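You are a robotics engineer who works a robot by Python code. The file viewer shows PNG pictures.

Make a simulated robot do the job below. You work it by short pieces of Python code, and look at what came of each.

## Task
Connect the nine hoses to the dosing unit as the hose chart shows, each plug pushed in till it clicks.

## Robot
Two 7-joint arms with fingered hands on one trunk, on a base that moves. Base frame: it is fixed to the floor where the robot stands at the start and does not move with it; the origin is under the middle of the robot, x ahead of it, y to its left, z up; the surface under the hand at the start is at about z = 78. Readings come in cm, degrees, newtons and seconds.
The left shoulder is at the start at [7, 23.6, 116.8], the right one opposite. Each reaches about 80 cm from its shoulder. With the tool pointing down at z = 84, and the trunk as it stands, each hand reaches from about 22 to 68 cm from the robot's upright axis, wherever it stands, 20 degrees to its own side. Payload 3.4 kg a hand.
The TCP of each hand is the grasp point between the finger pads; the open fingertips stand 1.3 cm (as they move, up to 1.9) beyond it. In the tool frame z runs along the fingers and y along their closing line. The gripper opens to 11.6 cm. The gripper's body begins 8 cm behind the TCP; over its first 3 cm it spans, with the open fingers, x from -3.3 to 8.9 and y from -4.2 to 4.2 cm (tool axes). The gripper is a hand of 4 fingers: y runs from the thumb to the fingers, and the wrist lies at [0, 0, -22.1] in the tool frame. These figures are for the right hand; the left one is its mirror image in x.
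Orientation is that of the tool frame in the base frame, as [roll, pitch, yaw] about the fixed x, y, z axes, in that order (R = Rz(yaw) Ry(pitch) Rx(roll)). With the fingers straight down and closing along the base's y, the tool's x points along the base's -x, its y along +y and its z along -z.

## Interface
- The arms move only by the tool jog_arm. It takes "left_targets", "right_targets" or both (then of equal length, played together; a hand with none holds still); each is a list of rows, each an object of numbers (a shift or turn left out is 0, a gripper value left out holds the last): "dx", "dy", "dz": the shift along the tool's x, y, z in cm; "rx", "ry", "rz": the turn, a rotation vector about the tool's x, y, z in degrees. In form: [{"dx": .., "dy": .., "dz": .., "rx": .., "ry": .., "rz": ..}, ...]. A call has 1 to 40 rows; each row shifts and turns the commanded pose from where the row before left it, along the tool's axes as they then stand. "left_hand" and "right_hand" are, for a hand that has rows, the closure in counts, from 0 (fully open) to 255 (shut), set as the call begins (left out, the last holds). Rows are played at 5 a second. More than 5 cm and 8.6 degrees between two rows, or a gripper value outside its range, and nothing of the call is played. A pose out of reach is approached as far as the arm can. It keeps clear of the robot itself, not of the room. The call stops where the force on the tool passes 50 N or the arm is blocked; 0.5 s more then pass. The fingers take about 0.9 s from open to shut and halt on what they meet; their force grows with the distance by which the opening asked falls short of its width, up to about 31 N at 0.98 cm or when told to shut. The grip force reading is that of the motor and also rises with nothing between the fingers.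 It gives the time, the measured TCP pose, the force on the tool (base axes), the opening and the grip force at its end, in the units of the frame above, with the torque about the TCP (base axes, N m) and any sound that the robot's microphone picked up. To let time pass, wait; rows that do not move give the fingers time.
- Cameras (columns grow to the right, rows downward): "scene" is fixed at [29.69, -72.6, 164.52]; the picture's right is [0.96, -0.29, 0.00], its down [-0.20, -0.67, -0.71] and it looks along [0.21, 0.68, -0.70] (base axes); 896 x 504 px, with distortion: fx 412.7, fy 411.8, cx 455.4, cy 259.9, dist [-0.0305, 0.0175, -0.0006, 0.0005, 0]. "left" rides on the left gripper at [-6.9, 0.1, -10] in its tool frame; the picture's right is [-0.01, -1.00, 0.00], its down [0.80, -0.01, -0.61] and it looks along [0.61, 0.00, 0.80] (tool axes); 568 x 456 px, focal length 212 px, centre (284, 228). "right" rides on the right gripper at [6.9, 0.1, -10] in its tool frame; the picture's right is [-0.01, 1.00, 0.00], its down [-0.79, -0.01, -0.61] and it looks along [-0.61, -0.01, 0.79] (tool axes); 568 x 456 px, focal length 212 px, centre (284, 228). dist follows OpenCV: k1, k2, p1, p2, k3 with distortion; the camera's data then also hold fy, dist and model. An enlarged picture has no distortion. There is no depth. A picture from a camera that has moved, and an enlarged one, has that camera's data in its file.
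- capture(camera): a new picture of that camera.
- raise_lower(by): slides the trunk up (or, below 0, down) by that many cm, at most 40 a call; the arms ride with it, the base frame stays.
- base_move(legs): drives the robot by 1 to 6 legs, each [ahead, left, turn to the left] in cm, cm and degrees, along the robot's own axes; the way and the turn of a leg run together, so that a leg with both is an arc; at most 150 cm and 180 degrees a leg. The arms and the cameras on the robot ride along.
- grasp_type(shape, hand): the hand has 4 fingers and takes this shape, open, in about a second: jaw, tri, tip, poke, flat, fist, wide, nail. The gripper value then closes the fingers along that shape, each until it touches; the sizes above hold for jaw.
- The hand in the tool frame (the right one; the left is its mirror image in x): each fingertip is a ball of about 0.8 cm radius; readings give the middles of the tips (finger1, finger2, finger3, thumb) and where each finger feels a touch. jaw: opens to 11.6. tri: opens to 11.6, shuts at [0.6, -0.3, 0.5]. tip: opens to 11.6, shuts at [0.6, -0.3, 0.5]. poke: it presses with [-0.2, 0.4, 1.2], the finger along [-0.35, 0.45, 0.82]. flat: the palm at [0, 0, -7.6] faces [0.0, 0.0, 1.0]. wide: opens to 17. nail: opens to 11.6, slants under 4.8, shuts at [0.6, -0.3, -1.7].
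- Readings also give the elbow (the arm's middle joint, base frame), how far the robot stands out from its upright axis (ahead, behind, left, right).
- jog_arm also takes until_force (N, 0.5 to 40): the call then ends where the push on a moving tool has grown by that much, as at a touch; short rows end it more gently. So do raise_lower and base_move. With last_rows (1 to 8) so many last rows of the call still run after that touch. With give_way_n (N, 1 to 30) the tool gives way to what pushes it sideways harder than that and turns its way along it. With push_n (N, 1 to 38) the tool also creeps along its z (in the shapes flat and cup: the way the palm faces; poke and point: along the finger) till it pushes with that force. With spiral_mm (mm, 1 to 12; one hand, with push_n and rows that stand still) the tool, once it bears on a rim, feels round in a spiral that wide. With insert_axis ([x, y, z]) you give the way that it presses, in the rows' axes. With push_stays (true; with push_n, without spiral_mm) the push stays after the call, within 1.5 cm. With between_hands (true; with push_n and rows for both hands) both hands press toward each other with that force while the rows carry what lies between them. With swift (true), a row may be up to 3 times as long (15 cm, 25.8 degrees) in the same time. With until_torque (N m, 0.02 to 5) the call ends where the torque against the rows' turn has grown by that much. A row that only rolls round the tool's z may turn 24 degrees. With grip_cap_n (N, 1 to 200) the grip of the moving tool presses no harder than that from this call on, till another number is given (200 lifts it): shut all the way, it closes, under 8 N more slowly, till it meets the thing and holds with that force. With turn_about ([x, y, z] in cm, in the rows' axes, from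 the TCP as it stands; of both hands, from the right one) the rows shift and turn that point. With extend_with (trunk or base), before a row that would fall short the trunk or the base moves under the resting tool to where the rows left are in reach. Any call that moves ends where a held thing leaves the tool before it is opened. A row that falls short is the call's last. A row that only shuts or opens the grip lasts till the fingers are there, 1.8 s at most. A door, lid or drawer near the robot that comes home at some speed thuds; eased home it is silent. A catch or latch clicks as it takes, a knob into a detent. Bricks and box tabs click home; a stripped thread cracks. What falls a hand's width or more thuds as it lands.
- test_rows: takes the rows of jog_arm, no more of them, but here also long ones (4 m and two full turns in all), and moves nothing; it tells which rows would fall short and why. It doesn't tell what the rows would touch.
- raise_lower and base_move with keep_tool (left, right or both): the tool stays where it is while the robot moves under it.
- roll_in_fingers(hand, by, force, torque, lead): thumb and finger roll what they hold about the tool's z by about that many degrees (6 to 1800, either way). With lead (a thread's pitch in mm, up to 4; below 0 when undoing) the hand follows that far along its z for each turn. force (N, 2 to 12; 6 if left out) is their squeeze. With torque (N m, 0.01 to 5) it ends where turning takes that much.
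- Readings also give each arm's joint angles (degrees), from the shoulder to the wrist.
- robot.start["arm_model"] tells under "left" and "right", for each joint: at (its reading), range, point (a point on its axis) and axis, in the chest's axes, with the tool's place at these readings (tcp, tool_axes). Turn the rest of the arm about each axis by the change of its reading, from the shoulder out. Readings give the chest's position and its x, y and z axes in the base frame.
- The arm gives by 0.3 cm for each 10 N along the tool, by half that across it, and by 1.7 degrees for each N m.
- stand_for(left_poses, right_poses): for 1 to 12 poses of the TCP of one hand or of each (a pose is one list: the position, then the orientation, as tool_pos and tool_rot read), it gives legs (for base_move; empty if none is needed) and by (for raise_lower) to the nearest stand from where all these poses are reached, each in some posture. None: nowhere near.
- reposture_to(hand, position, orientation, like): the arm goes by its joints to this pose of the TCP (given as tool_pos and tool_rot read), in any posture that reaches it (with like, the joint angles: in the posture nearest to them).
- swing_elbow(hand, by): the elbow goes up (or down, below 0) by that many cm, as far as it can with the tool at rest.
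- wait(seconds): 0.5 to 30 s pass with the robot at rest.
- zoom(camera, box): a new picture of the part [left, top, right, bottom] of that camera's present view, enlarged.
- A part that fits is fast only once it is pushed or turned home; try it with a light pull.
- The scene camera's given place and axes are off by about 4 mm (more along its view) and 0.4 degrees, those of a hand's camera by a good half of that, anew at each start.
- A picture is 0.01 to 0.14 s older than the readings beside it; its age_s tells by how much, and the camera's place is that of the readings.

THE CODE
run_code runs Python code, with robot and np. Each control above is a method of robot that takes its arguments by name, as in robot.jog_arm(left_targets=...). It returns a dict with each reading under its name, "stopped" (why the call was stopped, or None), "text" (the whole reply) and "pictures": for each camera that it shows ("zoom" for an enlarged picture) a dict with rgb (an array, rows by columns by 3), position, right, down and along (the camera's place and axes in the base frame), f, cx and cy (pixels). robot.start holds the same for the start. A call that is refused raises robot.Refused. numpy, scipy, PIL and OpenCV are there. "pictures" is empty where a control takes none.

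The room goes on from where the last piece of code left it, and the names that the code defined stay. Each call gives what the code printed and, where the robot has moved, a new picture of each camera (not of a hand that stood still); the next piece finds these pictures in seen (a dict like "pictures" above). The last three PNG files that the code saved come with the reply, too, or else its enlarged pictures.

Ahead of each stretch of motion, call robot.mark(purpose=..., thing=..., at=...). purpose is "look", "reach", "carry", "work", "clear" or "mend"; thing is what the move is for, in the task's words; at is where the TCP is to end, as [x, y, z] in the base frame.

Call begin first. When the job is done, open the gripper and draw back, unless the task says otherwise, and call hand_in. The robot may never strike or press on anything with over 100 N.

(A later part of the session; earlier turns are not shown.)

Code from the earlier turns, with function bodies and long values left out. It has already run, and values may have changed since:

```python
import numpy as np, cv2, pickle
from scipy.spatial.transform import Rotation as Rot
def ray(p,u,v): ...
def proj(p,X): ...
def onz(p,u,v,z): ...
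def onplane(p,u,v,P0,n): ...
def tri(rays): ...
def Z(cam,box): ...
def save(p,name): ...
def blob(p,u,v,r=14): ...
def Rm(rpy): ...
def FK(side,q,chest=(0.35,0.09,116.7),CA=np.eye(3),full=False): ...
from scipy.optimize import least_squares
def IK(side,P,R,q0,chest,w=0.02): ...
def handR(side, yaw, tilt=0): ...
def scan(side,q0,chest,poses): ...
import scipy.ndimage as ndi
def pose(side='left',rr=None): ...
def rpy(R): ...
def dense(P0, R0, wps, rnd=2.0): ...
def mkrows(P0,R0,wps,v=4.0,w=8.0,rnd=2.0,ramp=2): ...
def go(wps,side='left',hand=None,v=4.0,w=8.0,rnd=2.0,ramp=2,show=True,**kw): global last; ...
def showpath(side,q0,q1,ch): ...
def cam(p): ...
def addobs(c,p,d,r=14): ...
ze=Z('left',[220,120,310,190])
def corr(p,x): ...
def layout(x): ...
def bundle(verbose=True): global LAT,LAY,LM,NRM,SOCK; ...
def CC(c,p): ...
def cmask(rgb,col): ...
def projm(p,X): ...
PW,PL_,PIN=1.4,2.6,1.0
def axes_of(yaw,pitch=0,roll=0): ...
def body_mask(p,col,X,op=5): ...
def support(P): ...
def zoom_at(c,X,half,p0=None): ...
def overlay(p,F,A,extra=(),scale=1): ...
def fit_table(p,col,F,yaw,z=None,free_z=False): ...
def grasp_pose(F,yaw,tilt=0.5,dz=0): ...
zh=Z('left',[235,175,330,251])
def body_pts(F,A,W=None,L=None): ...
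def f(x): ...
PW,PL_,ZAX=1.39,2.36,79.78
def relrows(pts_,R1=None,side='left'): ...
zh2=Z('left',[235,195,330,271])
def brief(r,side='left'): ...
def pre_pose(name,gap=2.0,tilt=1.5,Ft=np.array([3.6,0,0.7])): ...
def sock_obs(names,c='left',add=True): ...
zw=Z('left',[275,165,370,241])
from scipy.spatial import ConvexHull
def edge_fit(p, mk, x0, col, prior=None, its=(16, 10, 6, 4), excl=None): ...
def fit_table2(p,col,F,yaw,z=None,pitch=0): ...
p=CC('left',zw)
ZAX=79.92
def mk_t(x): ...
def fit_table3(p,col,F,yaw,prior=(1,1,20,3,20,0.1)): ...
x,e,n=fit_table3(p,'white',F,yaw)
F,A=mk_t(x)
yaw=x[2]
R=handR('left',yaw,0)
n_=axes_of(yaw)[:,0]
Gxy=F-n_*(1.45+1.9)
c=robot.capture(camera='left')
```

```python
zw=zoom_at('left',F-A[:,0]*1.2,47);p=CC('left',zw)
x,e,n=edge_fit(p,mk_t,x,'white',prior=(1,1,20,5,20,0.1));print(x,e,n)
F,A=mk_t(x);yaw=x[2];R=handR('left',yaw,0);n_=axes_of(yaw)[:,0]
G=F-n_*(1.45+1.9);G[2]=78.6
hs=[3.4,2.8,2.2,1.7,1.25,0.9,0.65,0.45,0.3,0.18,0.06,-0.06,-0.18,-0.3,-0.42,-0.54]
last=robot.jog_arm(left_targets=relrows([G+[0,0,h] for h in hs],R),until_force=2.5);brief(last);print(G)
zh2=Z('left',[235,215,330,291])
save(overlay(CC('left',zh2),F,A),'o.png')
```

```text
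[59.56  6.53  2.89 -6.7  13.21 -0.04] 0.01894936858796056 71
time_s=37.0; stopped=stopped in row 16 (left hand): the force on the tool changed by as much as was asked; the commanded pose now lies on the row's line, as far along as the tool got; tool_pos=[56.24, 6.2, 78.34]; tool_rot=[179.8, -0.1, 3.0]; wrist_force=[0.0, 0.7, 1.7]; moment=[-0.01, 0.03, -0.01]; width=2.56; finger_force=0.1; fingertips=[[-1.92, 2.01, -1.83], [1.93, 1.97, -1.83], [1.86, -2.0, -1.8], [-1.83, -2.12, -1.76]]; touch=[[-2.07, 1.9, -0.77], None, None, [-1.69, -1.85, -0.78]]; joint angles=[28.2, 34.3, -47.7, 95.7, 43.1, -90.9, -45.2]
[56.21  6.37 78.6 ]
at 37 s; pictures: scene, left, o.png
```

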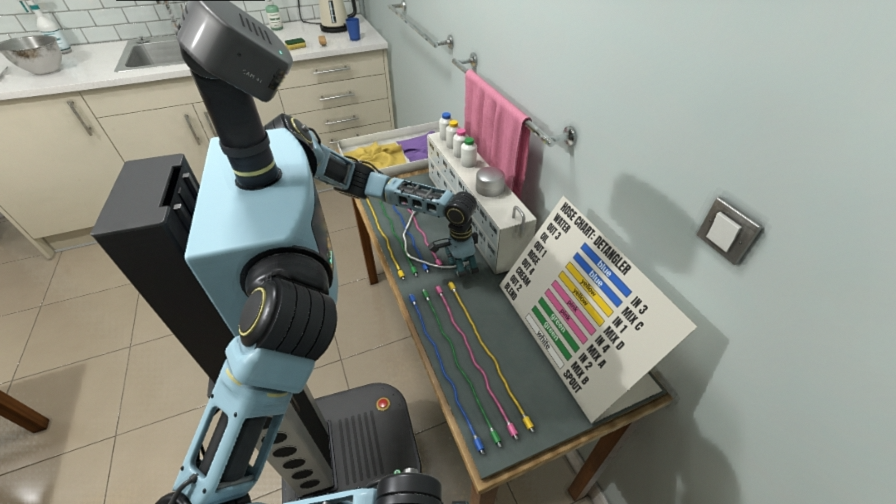

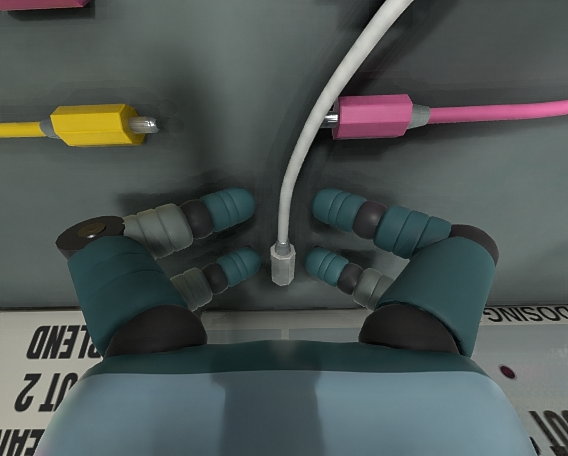

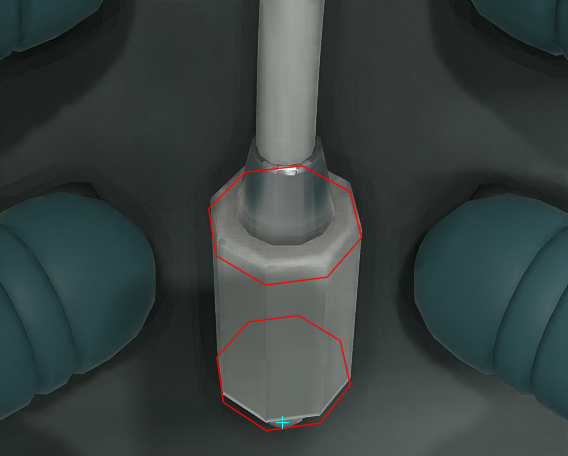

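```python
last=robot.jog_arm(left_targets=[{'dz':0}],left_hand=255,grip_cap_n=6,push_n=3);brief(last)
za1=Z('left',[235,215,330,291])
last=robot.jog_arm(left_targets=[{'dz':-0.6},{'dz':-0.8},{'dz':-0.8}]);brief(last)
za2=Z('left',[235,215,330,291])
```

```text
time_s=38.6; tool_pos=[56.31, 6.51, 78.37]; tool_rot=[179.8, -0.1, 3.0]; wrist_force=[1.2, 1.0, 3.6]; moment=[-0.01, 0.04, -0.02]; width=0.45; finger_force=6.1; fingertips=[[-1.87, 0.92, -1.71], [1.89, 1.3, -1.82], [1.93, -1.24, -1.82], [-1.79, -0.94, -1.67]]; touch=[None, [1.85, 0.7, -1.74], [1.93, -0.7, -1.7], [-1.56, -0.48, -0.82]]; joint angles=[28.2, 34.3, -47.7, 95.6, 43.1, -90.9, -45.3]
time_s=39.7; tool_pos=[56.42, 6.38, 80.5]; tool_rot=[179.8, -0.4, 3.0]; wrist_force=[-0.2, 0.1, -1.2]; moment=[-0.01, -0.01, 0.03]; width=0.45; finger_force=6.3; fingertips=[[-1.86, 0.89, -1.81], [1.89, 1.3, -1.82], [1.93, -1.24, -1.82], [-1.79, -0.94, -1.67]]; touch=[None, [1.76, 0.7, -1.75], [1.94, -0.76, -1.68], None]; joint angles=[29.2, 35.1, -46.7, 98.6, 44.4, -93.9, -44.4]
at 40 s; pictures: scene, left, 086_zoom.png, 088_zoom.png
```

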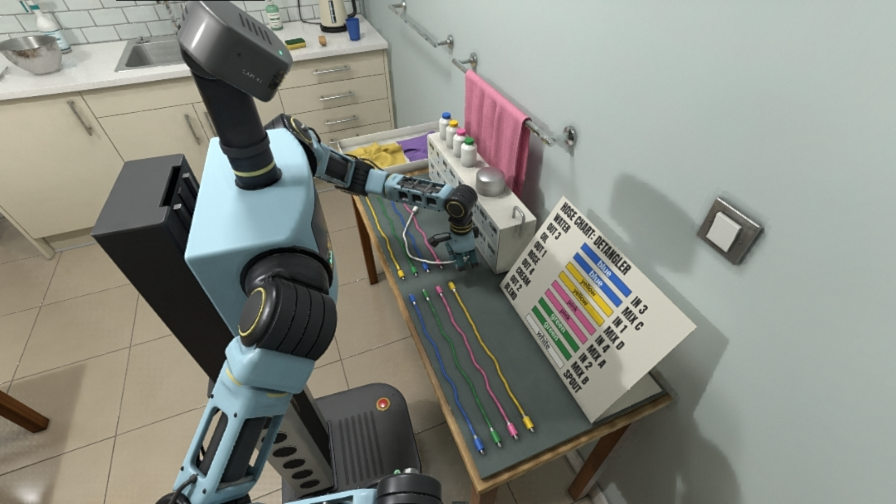

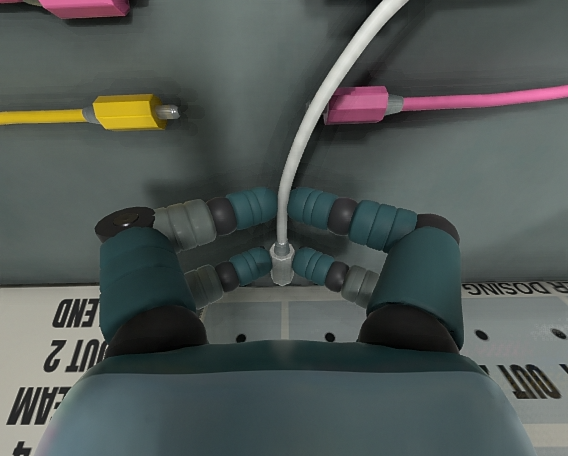

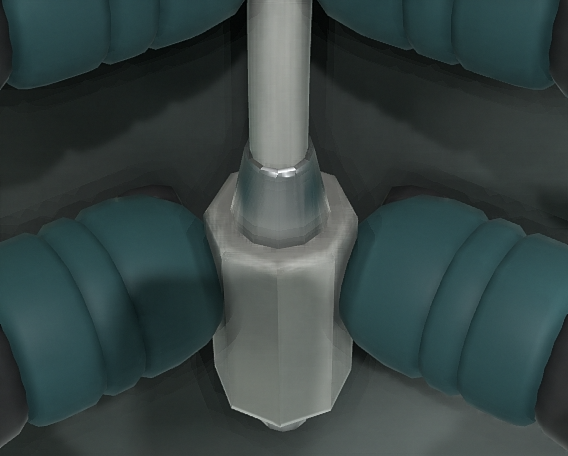

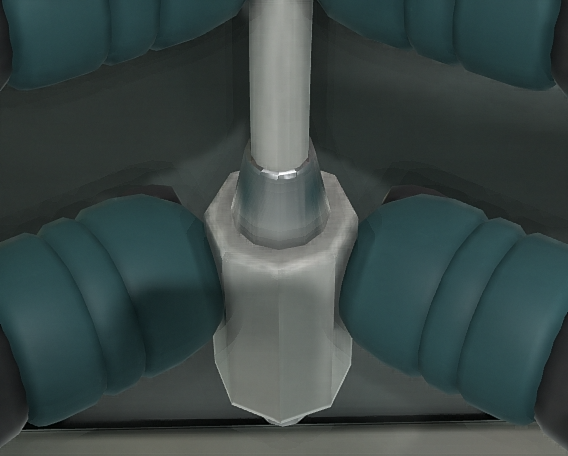

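```python
def in_hand(col,x0=None,p=None,name='o.png',extra=()):
    P,R=pose();B=R@np.diag([1,-1,-1.])   # forward, left, up of the hand
    p=CC('left',p or Z('left',[235,215,330,291]))
    def mk(x):  # s, lateral, height, yaw, pitch, roll
        A=B@axes_of(x[3],x[4],x[5]);g=P+B@np.array([1.9,x[1],x[2]])
        return g+A[:,0]*x[0],A
    h=cv2.cvtColor(p['rgb'],cv2.COLOR_RGB2HSV).astype(int)
    teal=cv2.dilate(cv2.morphologyEx(((h[...,0]>84)&(h[...,0]<101)&(h[...,1]>85)).astype(np.uint8),cv2.MORPH_OPEN,np.ones((7,7),np.uint8)),np.ones((15,15),np.uint8))
    H,W=teal.shape
    ex=lambda q: teal[int(np.clip(q[1],0,H-1)),int(np.clip(q[0],0,W-1))]>0
    t=last.get('left_touch');zc=1.68
    if t and t[1] and t[2]:
        ft=last['left_fingertips'];zt=(t[1][2]+t[2][2])/2;zf=(ft[1][2]+ft[2][2])/2;zc=-(zt+(zt-zf)*0.6)
    best=None
    for pit in ([-12,-5,3] if x0 is None else [x0[4]]):
      for rol in ([0,22] if x0 is None else [x0[5]]):
        xi=np.array([1.5,0,zc,0,pit,rol]) if x0 is None else np.r_[x0[0],x0[1],zc,x0[3:]]
        try: x,e,n=edge_fit(p,mk,xi,col,prior=(1,0.3,0.05,15,30,40),its=(22,14,8,5,4),excl=ex)
        except Exception as er: continue
        if best is None or e/n<best[1]/best[2]: best=(x,e,n)
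    x,e,n=best;F,A=mk(x)
    if name: save(overlay(p,F,A,extra),name)
    print('in hand s,lat,h,yaw,pitch,roll',x,'err',round(e,2),n,'zc',round(zc,2))
    return x,R.T@(F-P),R.T@A[:,0]
xh,Ft,dt=in_hand('white',p=za2);print(Ft,dt)
```

```text
in hand s,lat,h,yaw,pitch,roll [ 1.4   0.05  1.65  0.74 -7.71  1.77] err 0.32 47 zc 1.65
[ 3.28 -0.07 -1.47] [ 0.99 -0.01  0.13]
at 40 s; pictures: o.png
```

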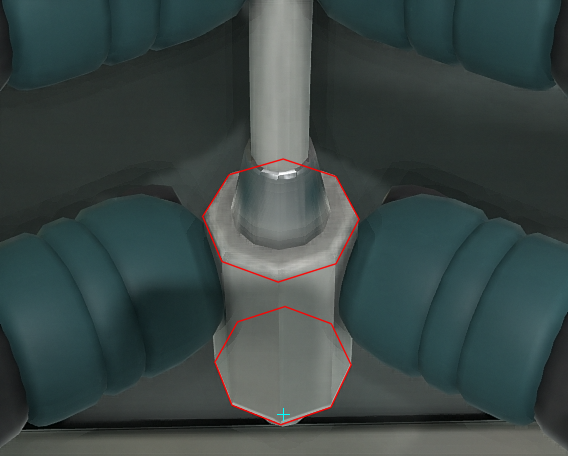

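```python
def aim(name,Ft,dt,gap,off=(0,0),roll=0):
    # tool pose with the plug's pin along the face normal and its tip `gap` before the socket
    yv=np.array([0,1.,0]);yv=yv-dt*(yv@dt);yv/=np.linalg.norm(yv)
    Tm=np.c_[dt,yv,np.cross(dt,yv)]
    l=Rot.from_rotvec(NRM*np.radians(roll)).apply(-LAT)
    R=np.c_[NRM,l,np.cross(NRM,l)]@Tm.T
    return SOCK[name]+LAT*off[0]+np.array([0,0,off[1]])-NRM*(gap+PIN)-R@Ft,R
Pp,Rp=aim('SPOUT',Ft,dt,1.0);print(Pp,rpy(Rp))
robot.mark(purpose='carry',thing='white hose plug to SPOUT',at=Pp.tolist())
go([(Pp-NRM*1.0,Rp),(Pp,Rp)],v=2,rnd=1,grip_cap_n=14)
xh,Ft,dt=in_hand('white',xh,extra=[(SOCK['SPOUT'],(0,255,0))]);print(Ft,dt)
zsc=zoom_at('scene',SOCK['SPOUT']-NRM*3,60);save(zsc,'a.png')
```

```text
[59.32  3.47 81.74] [180.0, -7.707263384738223, 4.7234582929053035]
time_s=41.1; tool_pos=[59.22, 3.41, 81.76]; tool_rot=[-179.9, -7.6, 4.4]; wrist_force=[-0.4, 0.6, 0.9]; moment=[-0.01, -0.03, -0.01]; width=0.42; finger_force=13.9; fingertips=[[-1.85, 0.89, -1.82], [1.85, 1.25, -1.75], [1.93, -1.24, -1.82], [-1.93, -0.83, -1.7]]; touch=[None, [1.81, 0.7, -1.86], [1.82, -0.67, -1.77], None]; joint angles=[31.8, 30.8, -49.0, 98.1, 37.6, -92.2, -39.9]
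in hand s,lat,h,yaw,pitch,roll [  1.3    0.13   1.85  -3.17 -10.32   0.04] err 0.55 44 zc 1.83
[ 3.18 -0.06 -1.61] [0.98 0.05 0.18]
at 41 s; pictures: scene, left, o.png, a.png
```

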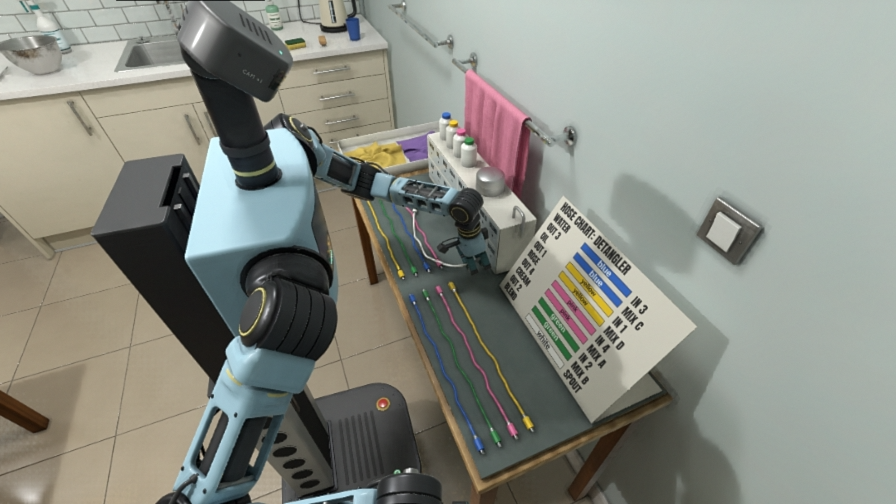

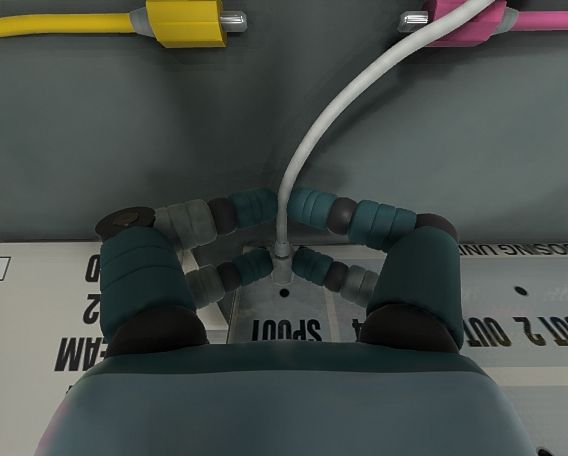

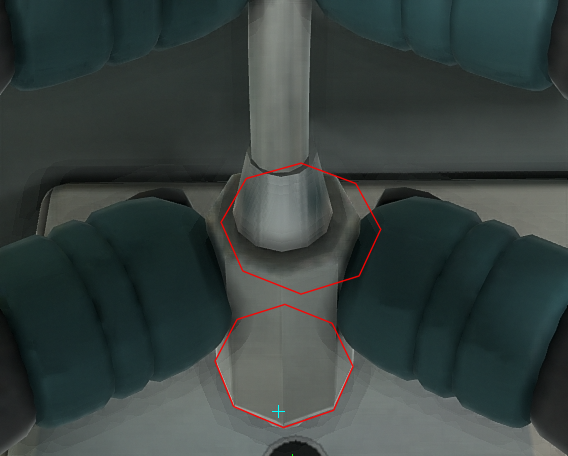

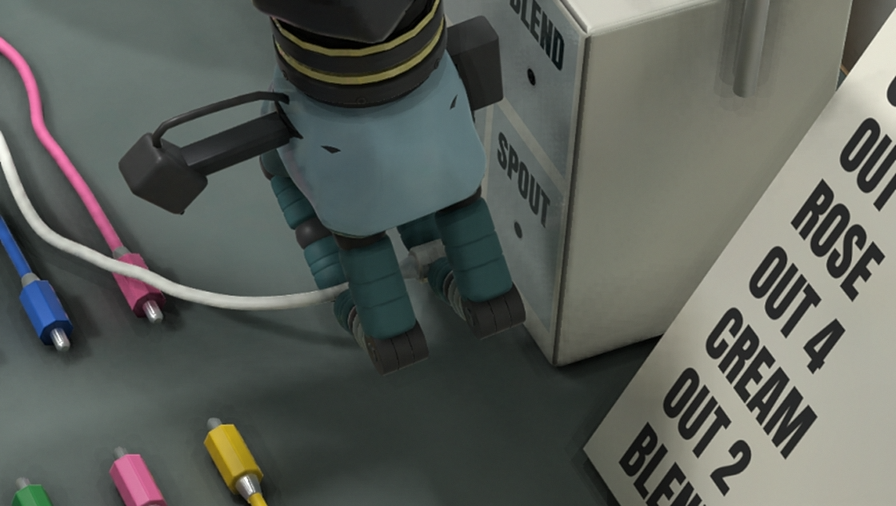

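```python
xh,Ft,dt=np.array([1.4,0.05,1.68,0.74,-7.71,1.77]),np.array([3.28,-0.07,-1.50]),np.array([0.991,-0.013,0.134])
ps=CC('scene',robot.start['pictures']['scene']);pr=CC('right',robot.start['pictures']['right'])
for nm,a,b in [('bl',(500,287),(295,177)),('tl',(562,197),(304,289))]:
    print(nm,tri([ray(ps,*a),ray(pr,*b)]))
print(onz(ps,500,287,79.2),onz(ps,591,423,79.2))
P,R=pose();pl=CC('left',seen['left'])
for uv in[(125,222),(100,228),(190,287),(432,228)]:
    for xx in ((-1.9-1.1,) if uv[1]<240 else (1.9,)):
        print(uv,R.T@(onplane(pl,*uv,P+R[:,0]*xx,R[:,0])-P))
```

```text
bl (array([64.69, -3.82, 78.93]), [0.1871402556881164, 0.18714025568812703])
tl (array([ 78.86,  -2.54, 105.53]), [0.1713898223505687, 0.17138982235058756])
[64.38 -4.1  79.2 ] [ 68.44 -45.43  79.2 ]
(125, 222) [-3.    4.78 -4.74]
(100, 228) [-3.    5.33 -5.05]
(190, 287) [ 1.9   4.52 -3.42]
(432, 228) [-3.   -4.53 -4.97]
at 41 s; pictures: none, as the robot has not moved
```

```python
def state(name,Ft=None):
    P,R=pose();F=P+R@(globals()['Ft'] if Ft is None else Ft);d=F-SOCK[name];f=np.array(last['left_wrist_force'])
    print(f'  shoulder to face {-d@NRM:.2f}  lat {d@LAT:.2f}  up {d[2]:.2f}   force n {f@NRM:.1f} l {f@LAT:.1f} z {f[2]:.1f}')
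    return -d@NRM
robot.mark(purpose='work',thing='white hose plug into SPOUT',at=aim('SPOUT',Ft,dt,-1.0)[0].tolist())
gs=[0.7,0.4,0.2,0.05,-0.1,-0.25,-0.4,-0.55,-0.7,-0.85,-1.0,-1.1]
last=robot.jog_arm(left_targets=relrows([aim('SPOUT',Ft,dt,g)[0] for g in gs],aim('SPOUT',Ft,dt,0)[1]),until_force=5);brief(last);state('SPOUT')
za3=Z('left',[235,215,330,291])
```

```text
time_s=43.5; stopped=stopped in row 10 (left hand): the force on the tool changed by as much as was asked; the commanded pose now lies on the row's line, as far along as the tool got; tool_pos=[60.74, 3.55, 81.68]; tool_rot=[-180.0, -7.7, 5.1]; wrist_force=[0.1, 0.5, -1.0]; moment=[0.03, -0.03, 0.02]; width=0.38; finger_force=13.4; fingertips=[[-1.85, 0.89, -1.82], [1.84, 1.22, -1.92], [1.93, -1.24, -1.82], [-1.93, -0.83, -1.7]]; touch=[None, [1.81, 0.74, -1.85], [1.92, -0.71, -1.82], None]; joint angles=[33.5, 29.5, -48.8, 94.6, 37.7, -91.5, -41.0]
  shoulder to face 0.59  lat -0.04  up -0.03   force n 0.1 l 0.5 z -1.0
at 44 s; pictures: scene, left, 096_zoom.png
```

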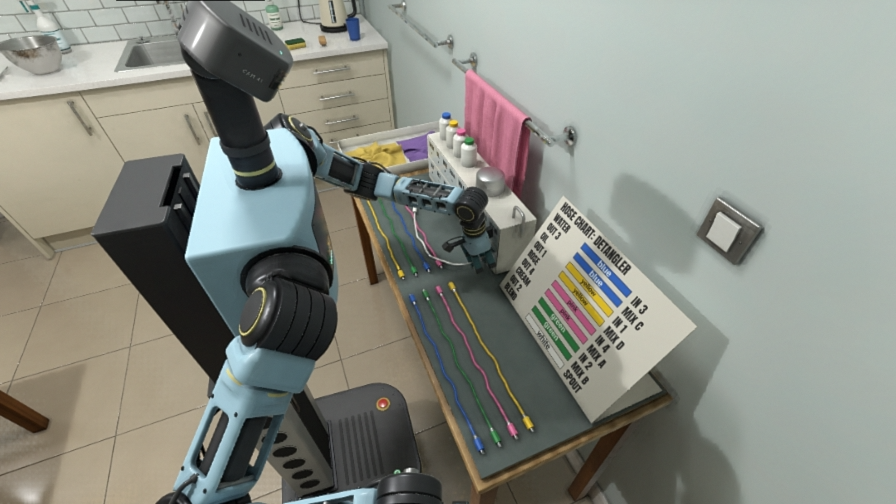

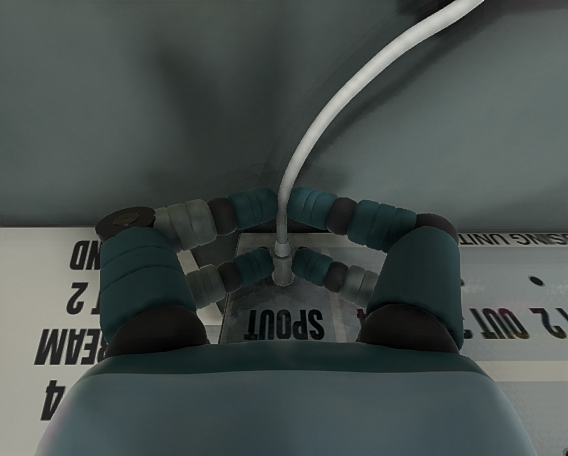

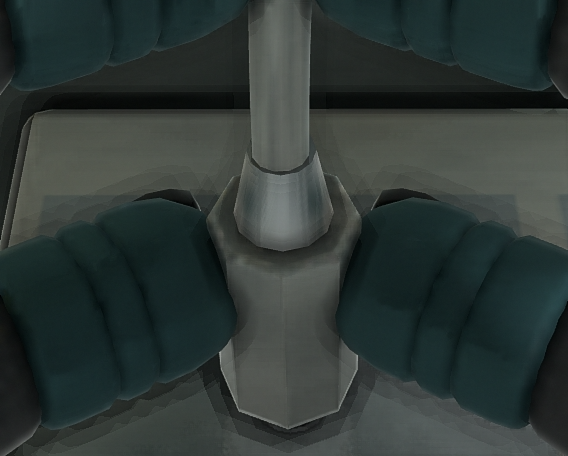

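```python
gs=[-0.55,-0.67,-0.79,-0.9,-1.0,-1.1,-1.2,-1.3]
last=robot.jog_arm(left_targets=relrows([aim('SPOUT',Ft,dt,g,off=(0.03,0))[0] for g in gs],aim('SPOUT',Ft,dt,0)[1]),until_force=18);brief(last);state('SPOUT')
print(last['text'][-400:])
za4=Z('left',[235,215,330,291]);zsc=zoom_at('scene',SOCK['SPOUT']-NRM*3,60);save(za4,'a.png');save(zsc,'b.png')
```

```text
time_s=45.6; tool_pos=[61.32, 3.76, 81.74]; tool_rot=[-179.8, -7.9, 4.5]; wrist_force=[-8.8, -0.9, 0.5]; moment=[0.01, -0.19, 0.0]; width=0.38; finger_force=14.0; fingertips=[[-1.85, 0.89, -1.82], [1.84, 1.22, -1.92], [1.93, -1.24, -1.82], [-1.93, -0.83, -1.7]]; touch=[None, [1.76, 0.75, -1.8], [1.89, -0.76, -1.79], None]; joint angles=[34.4, 28.9, -48.9, 92.8, 37.9, -90.9, -42.5]
  * heard snap
  shoulder to face 0.00  lat 0.08  up 0.04   force n -8.8 l -0.1 z 0.5
7, 26.9, 70.0, 136.3, -117.2, 109.0, 93.0]
right_elbow: [3.17, -50.39, 105.24]
left joints allow a turn about the tool's z of: [140.0, -200.0]
trunk travel left (down, up): [-72.7, 21.3]
robot x, y, heading: [11.93, -11.9, -0.0]
stands out: [52.0, 26.3, 42.5, 58.2]
chest position: [12.05, -12.07, 121.95]
chest axes: [[1.0, -0.0017, 0.0003], [0.0017, 1.0, 0.001], [-0.0003, -0.001, 1.0]]
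heard: snap
at 46 s; pictures: scene, left, a.png, b.png
```

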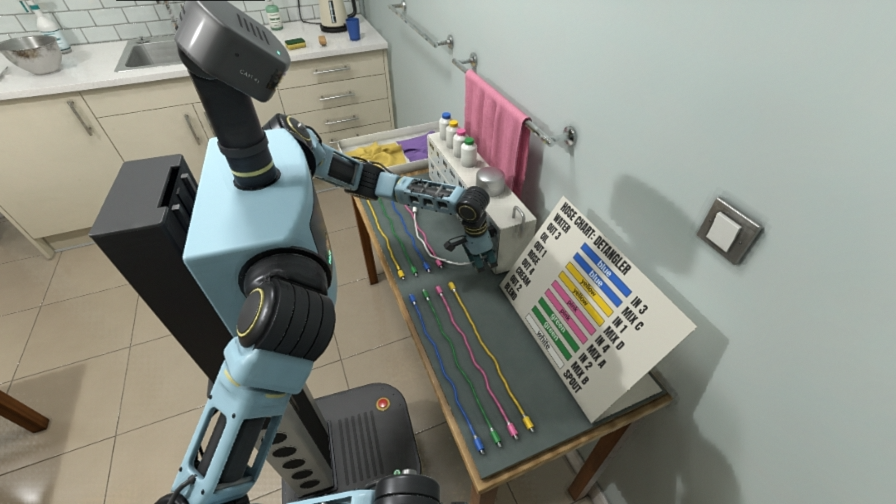

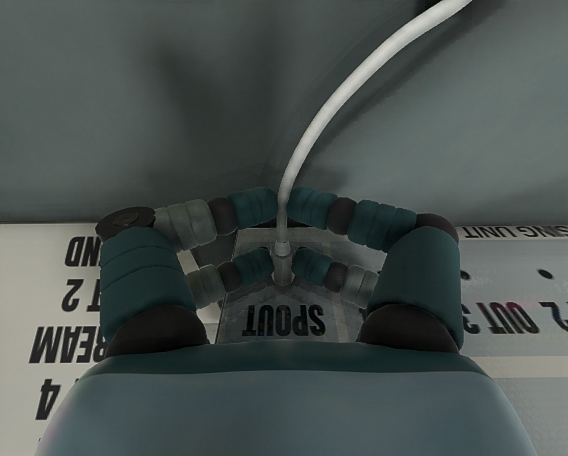

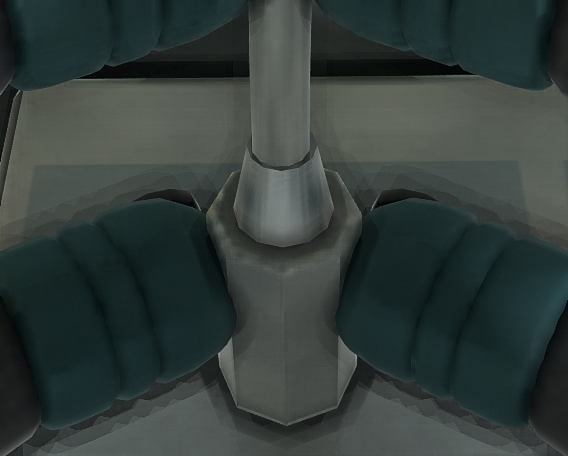

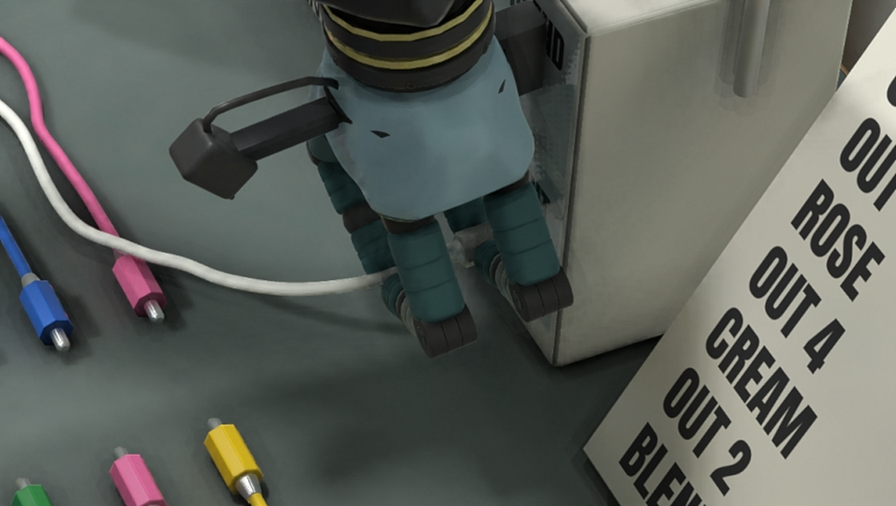

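```python
def along(ds,vec,side='left'):
    R=pose(side)[1];return [dict(zip(('dx','dy','dz'),[float(x) for x in R.T@(np.array(vec)*d)])) for d in ds]
last=robot.jog_arm(left_targets=along([0.15,0.15,0.12,0,0],-NRM));brief(last);state('SPOUT')
```

```text
time_s=46.6; tool_pos=[61.17, 3.71, 81.64]; tool_rot=[-179.9, -7.7, 4.6]; wrist_force=[1.9, -2.4, 1.2]; mean force=[0.12, -1.01, 0.51]; moment=[0.04, 0.0, 0.0]; width=0.38; finger_force=13.6; fingertips=[[-1.85, 0.89, -1.82], [1.84, 1.22, -1.92], [1.93, -1.24, -1.82], [-1.93, -0.83, -1.7]]; touch=[None, [1.81, 0.62, -1.8], [1.84, -0.7, -1.79], None]; joint angles=[34.2, 29.2, -48.8, 93.4, 38.0, -91.1, -42.3]
  shoulder to face 0.15  lat 0.05  up -0.07   force n 1.7 l -2.6 z 1.2
at 47 s; pictures: scene
```

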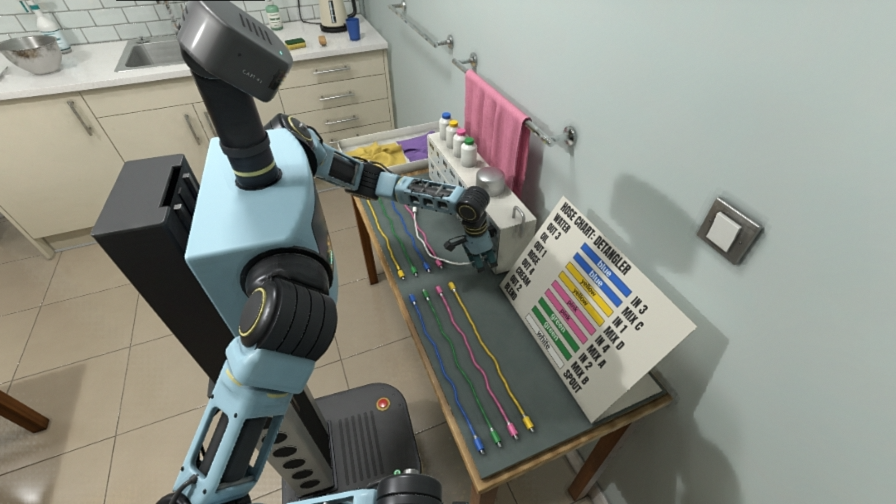

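```python
last=robot.jog_arm(left_targets=along([0.15,0,0,0],-NRM));brief(last);state('SPOUT')
za5=Z('left',[235,215,330,291]);zsc=Z('scene',[380,180,480,270])
```

```text
time_s=47.5; tool_pos=[61.13, 3.72, 81.63]; tool_rot=[-179.6, -7.5, 4.5]; wrist_force=[5.1, -1.1, 1.0]; mean force=[4.9, -1.04, 1.21]; moment=[0.05, 0.08, -0.06]; width=0.38; finger_force=14.2; fingertips=[[-1.85, 0.89, -1.82], [1.84, 1.22, -1.92], [1.93, -1.24, -1.82], [-1.93, -0.83, -1.7]]; touch=[None, [1.87, 0.69, -1.78], [1.9, -0.69, -1.79], None]; joint angles=[34.1, 29.3, -48.8, 93.6, 38.0, -91.3, -42.2]
  shoulder to face 0.18  lat 0.05  up -0.09   force n 5.0 l -1.6 z 1.0
at 48 s; pictures: scene, 106_zoom.png, 107_zoom.png
```

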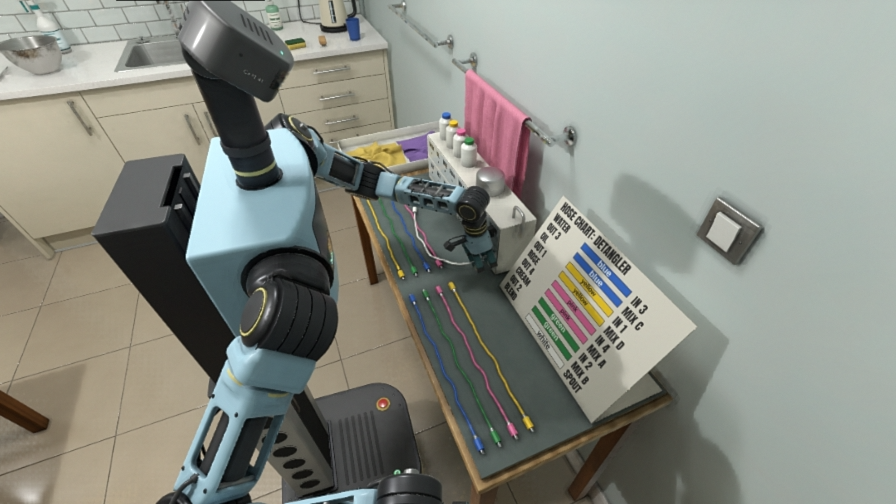

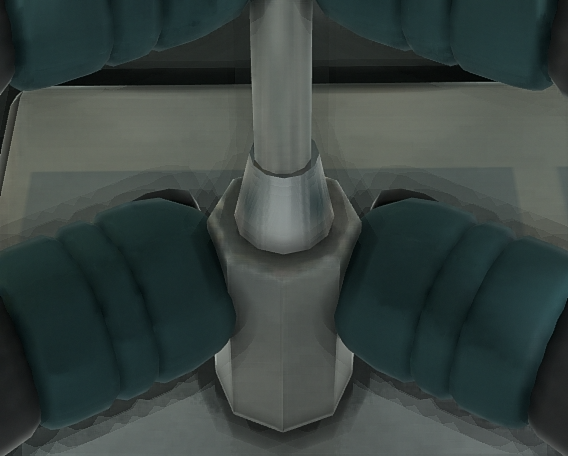

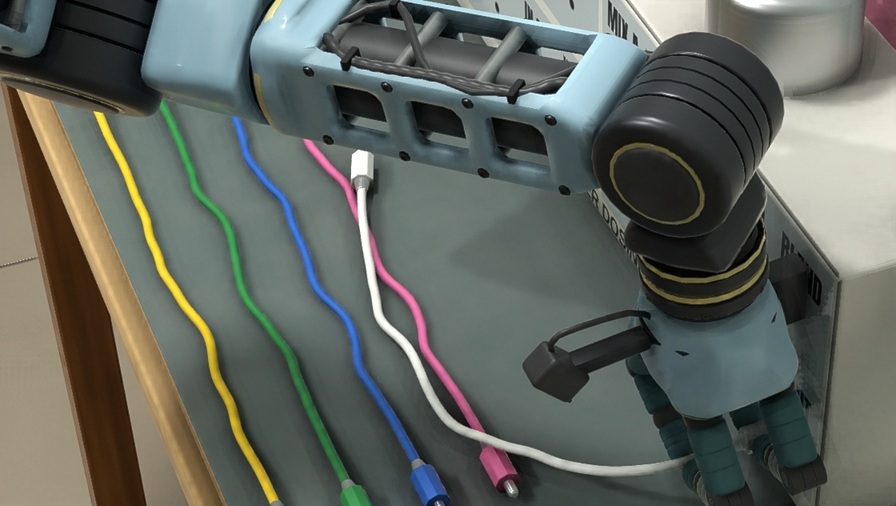

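```python
p=CC('scene',zsc)
a=onz(p,363,152,ZAX+0.5);b=onz(p,362,182,ZAX+0.3);c_=onz(p,362,225,ZAX+0.1);print(a,b,c_)
yaw=np.degrees(np.arctan2(*(a-c_)[1::-1]));F=a.copy();F[2]=ZAX;print(yaw)
ZT=78.36  # TCP height with the nails on the mat
def grasp_pose(F,yaw,h=0,s=1.5,tilt=0):
    R=handR('left',yaw,tilt);n=axes_of(yaw)[:,0]
    G=np.array(F,float)-n*(s+1.9);G[2]=ZT+h
    return G,R
def release_to(wps,at,thing,hand=180,hand2=200):
    global last
    P0,R0=pose()
    robot.mark(purpose='clear',thing='seated plug',at=(P0+[0,0,3]-NRM*1.2).tolist())
    last=robot.jog_arm(left_targets=[{'dz':0}],left_hand=hand)
    go([(P0+[0,0,3]-NRM*1.2,R0)],v=2,ramp=1,show=False)
    print('released',last['stopped'],last.get('heard'),last['left_wrist_force'])
    robot.mark(purpose='reach',thing=thing,at=[float(x) for x in at])
    return go(wps,hand=hand2,rnd=4)
G,RG=grasp_pose(F,yaw)
P0,R0=pose()
release_to([(P0-NRM*5+[0,0,6],R0),(G+[0,0,8],RG),(G+[0,0,4.5],RG)],G,'white hose, other plug')
```

```text
[50.1  36.23 80.42] [49.43 33.72 80.22] [48.55 30.11 80.02]
75.77545330585538
released None None [0.4, 0.3, 0.5]
time_s=53.7; tool_pos=[49.39, 32.94, 82.88]; tool_rot=[179.7, 0.0, 75.4]; wrist_force=[0.4, -0.6, 1.0]; moment=[0.04, 0.04, 0.02]; width=2.54; finger_force=0.1; fingertips=[[-1.93, 2.03, -1.67], [1.93, 2.16, -1.65], [1.92, -2.11, -1.67], [-1.93, -2.15, -1.65]]; joint angles=[-13.1, 63.1, 1.7, 102.5, 61.5, -84.0, -4.1]
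at 54 s; pictures: scene, left
```

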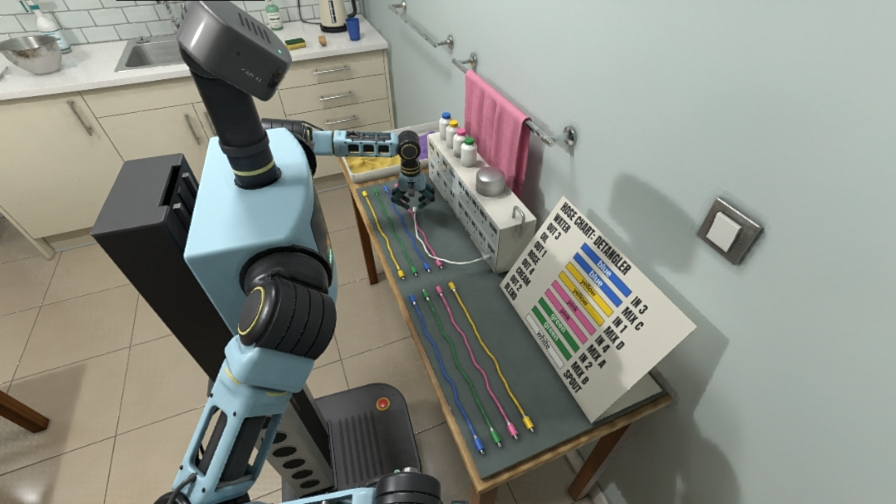

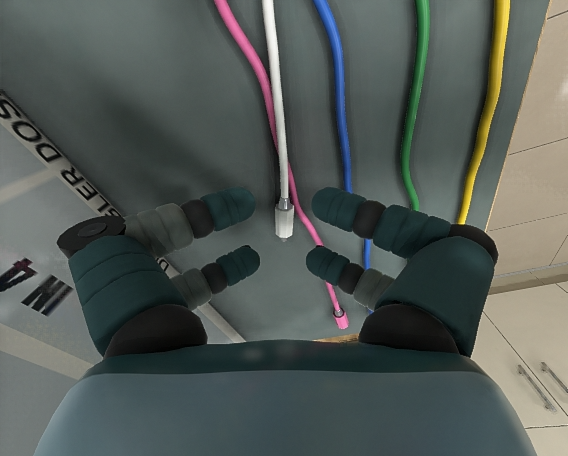

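```python
def locate(col,F,yaw,name='o.png',half=47):
    zw=zoom_at('left',np.array(F)-axes_of(yaw)[:,0]*1.2,half);p=CC('left',zw);best=None
    try:
        F2,y2,e=fit_table(p,col,F,yaw)
        starts=[(F2,y2),(F,yaw)]
    except Exception: starts=[(F,yaw)]
    for F_,y_ in starts:
        for rol in(0,22):
            try: x,e,n=edge_fit(p,mk_t,[F_[0],F_[1],y_,0,rol,0],col,prior=(1,1,20,6,40,0.1),its=(20,12,8,5,4))
            except Exception: continue
            if best is None or (e+0.1)/n<(best[1]+0.1)/best[2]: best=(x,e,n)
    x,e,n=best;F,A=mk_t(x);save(overlay(p,F,A),name)
    print('plug x,y,yaw,pitch,roll,dz',x,'err',round(e,2),n)
    return F,x[2],x
F,yaw,x=locate('white',F,yaw)
pl=CC('left',seen['left']);B=axes_of(yaw)
for uv in[(262,80),(272,125),(288,165),(297,200),(305,220),(318,240)]:
    print(uv,B.T@(onz(pl,*uv,79.45)-F))
for uv in[(345,140),(349,190),(367,255)]:
    print('blue',B.T@(onz(pl,*uv,79.45)-F))
```

```text
plug x,y,yaw,pitch,roll,dz [49.92 36.43 75.51 -2.56 29.1   0.03] err 0.05 70
(262, 80) [-9.7  -1.24 -0.5 ]
(272, 125) [-7.56 -0.78 -0.5 ]
(288, 165) [-5.18  0.2  -0.5 ]
(297, 200) [-2.58  0.91 -0.5 ]
(305, 220) [-0.81  1.61 -0.5 ]
(318, 240) [ 1.23  2.84 -0.5 ]
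blue [-6.76  3.62 -0.5 ]
blue [-3.41  4.52 -0.5 ]
blue [ 2.94  7.36 -0.5 ]
at 54 s; pictures: o.png
```

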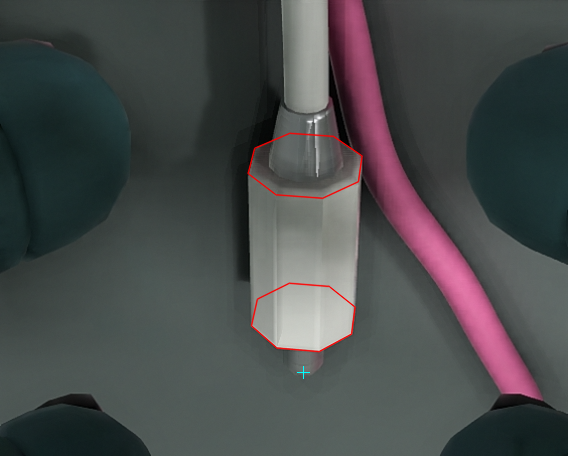

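```python
G,RG=grasp_pose(F,yaw);lat=axes_of(yaw)[:,1]
G2=G-lat*3.2
robot.mark(purpose='reach',thing='white hose, other plug',at=G2.tolist())
go([(G+[0,0,0.75],RG),(G2+[0,0,0.72],RG)],v=1.0,rnd=0.3)
za=Z('left',[190,160,380,312])
```

```text
time_s=56.1; tool_pos=[52.08, 32.36, 78.99]; tool_rot=[-179.6, 0.0, 75.4]; wrist_force=[0.0, 0.4, -0.1]; moment=[0.03, 0.01, 0.02]; width=2.55; finger_force=0.1; fingertips=[[-1.93, 2.03, -1.67], [1.93, 2.16, -1.65], [1.92, -2.11, -1.67], [-1.93, -2.15, -1.65]]; touch=[None, None, [1.86, -1.49, -1.33], None]; joint angles=[0.8, 55.9, -10.4, 92.0, 55.3, -83.6, -7.0]
at 56 s; pictures: scene, left, 116_zoom.png
```

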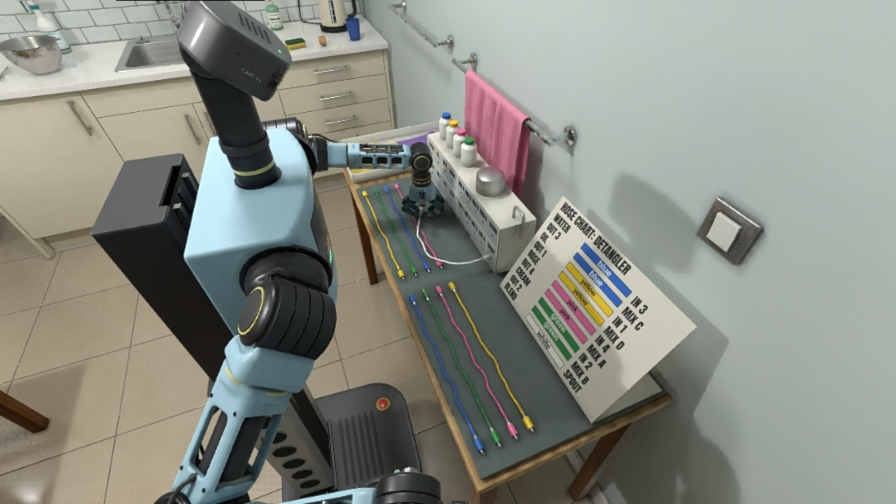

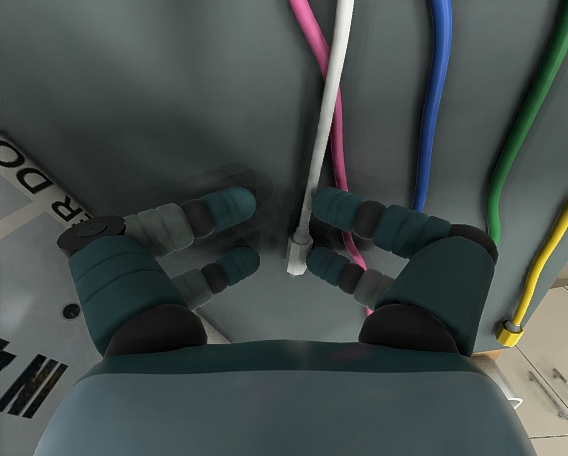

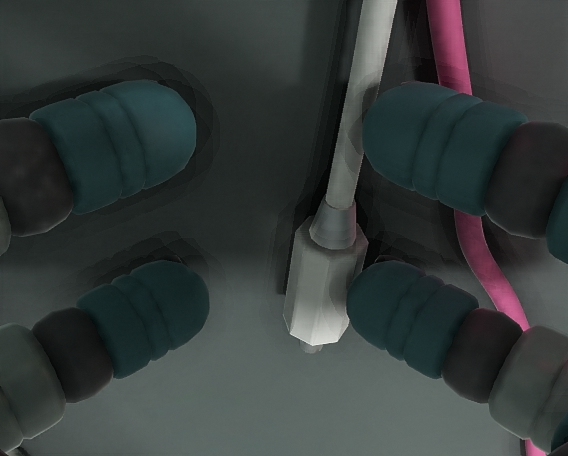

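```python
def touch_down(G,R,hs):
    global last
    last=robot.jog_arm(left_targets=relrows([G+[0,0,h] for h in hs],R),until_force=2.5)
    print('down z',last['left_tool_pos'],'touch',last.get('left_touch'),'stopped' if last['stopped'] else 'no stop')
def shut(cap=6):
    global last
    last=robot.jog_arm(left_targets=[{'dz':0}],left_hand=255,grip_cap_n=cap,push_n=3)
    print('shut',last['left_tool_pos'],last['left_finger_force'],last['left_fingertips'],last.get('left_touch'))
def lift():
    global last
    last=robot.jog_arm(left_targets=[{'dz':-0.6},{'dz':-0.9},{'dz':-0.9}]);brief(last)
P0,R0=pose();G=P0.copy();G[2]=ZT
touch_down(G,R0,[0.45,0.3,0.18,0.06,-0.06,-0.18,-0.3,-0.42])
shut()
robot.mark(purpose='carry',thing='white hose plug to BLEND',at=aim('BLEND',Ft,dt,1)[0].tolist())
lift()
xh,Ft,dt=in_hand('white');print(Ft,dt)
```

```text
down z [52.13, 32.42, 78.56] touch None stopped
shut [52.16, 32.29, 78.63] 6.0 [[-1.84, 0.72, -1.65], [1.93, 1.28, -1.84], [1.94, -1.28, -1.81], [-1.82, -0.67, -1.56]] [None, [1.86, 0.67, -1.6], [1.92, -0.56, -1.65], None]
time_s=61.4; tool_pos=[52.17, 32.32, 80.82]; tool_rot=[-179.7, 0.1, 75.4]; wrist_force=[0.6, 0.8, 0.0]; moment=[-0.01, 0.02, -0.03]; width=0.01; finger_force=5.7; fingertips=[[-1.84, 0.72, -1.65], [1.93, 1.28, -1.84], [1.94, -1.28, -1.81], [-1.82, -0.67, -1.56]]; touch=[None, [1.86, 0.77, -1.59], [1.98, -0.61, -1.6], None]; joint angles=[0.1, 57.6, -8.8, 94.6, 56.8, -85.5, -5.9]
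in hand s,lat,h,yaw,pitch,roll [ 1.46  0.17  1.09  1.18  0.43 34.05] err 0.18 42 zc 1.46
[ 3.36 -0.2  -1.1 ] [ 1.   -0.02 -0.01]
at 61 s; pictures: scene, left, o.png
```

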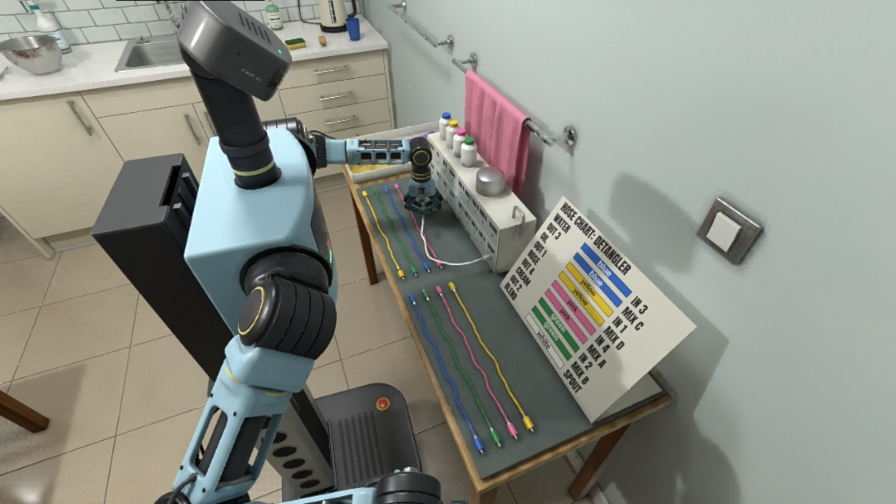

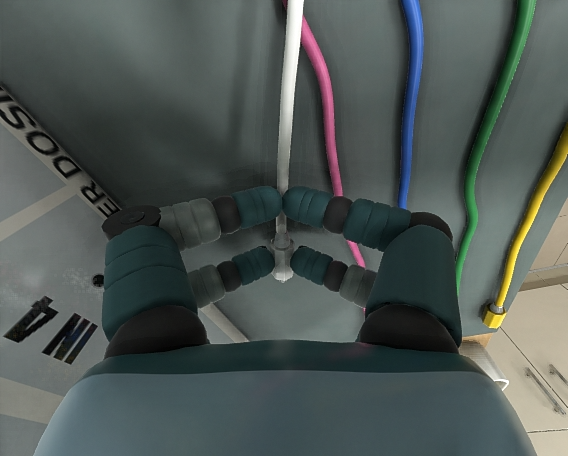

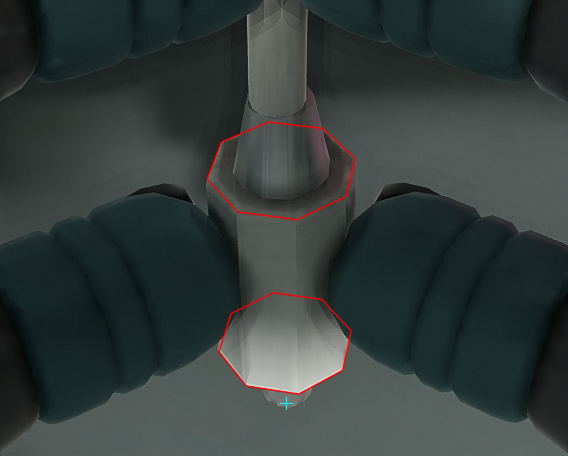

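```python
P0,R0=pose();G=P0.copy();G[2]=ZT
robot.mark(purpose='mend',thing='white hose plug',at=G.tolist())
last=robot.jog_arm(left_targets=relrows([G+[0,0,h] for h in(1.8,1.0,0.5,0.32)],R0));brief(last)
last=robot.jog_arm(left_targets=[{'dz':0}],left_hand=207)
last=robot.jog_arm(left_targets=[{'dz':0.15},{'dz':0.1},{'dz':0},{'dz':0}],push_n=3);brief(last)
za=Z('left',[235,215,330,291])
```

```text
time_s=62.7; tool_pos=[52.01, 32.38, 78.67]; tool_rot=[-179.6, 0.2, 75.4]; wrist_force=[-0.1, 0.6, 0.3]; moment=[-0.04, 0.01, 0.0]; width=0.01; finger_force=6.4; fingertips=[[-1.84, 0.72, -1.65], [1.93, 1.28, -1.84], [1.94, -1.28, -1.81], [-1.82, -0.67, -1.56]]; touch=[None, [1.85, 0.61, -1.64], [1.92, -0.55, -1.56], None]; joint angles=[0.8, 55.6, -10.7, 91.5, 55.0, -83.2, -7.1]
time_s=65.1; tool_pos=[52.21, 32.34, 78.33]; tool_rot=[-179.8, 0.1, 75.4]; wrist_force=[1.0, -0.7, 4.2]; mean force=[1.02, 0.46, 3.83]; moment=[-0.01, -0.03, -0.01]; width=2.15; finger_force=0.1; fingertips=[[-1.91, 1.91, -1.8], [1.88, 1.93, -1.77], [1.84, -1.9, -1.84], [-1.88, -1.93, -1.72]]; touch=[[-1.82, 1.7, -0.91], [1.84, 1.7, -0.89], None, [-1.99, -1.6, -0.79]]; joint angles=[1.0, 55.3, -11.0, 90.9, 54.8, -82.7, -7.4]
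at 65 s; pictures: scene, left, 126_zoom.png
```

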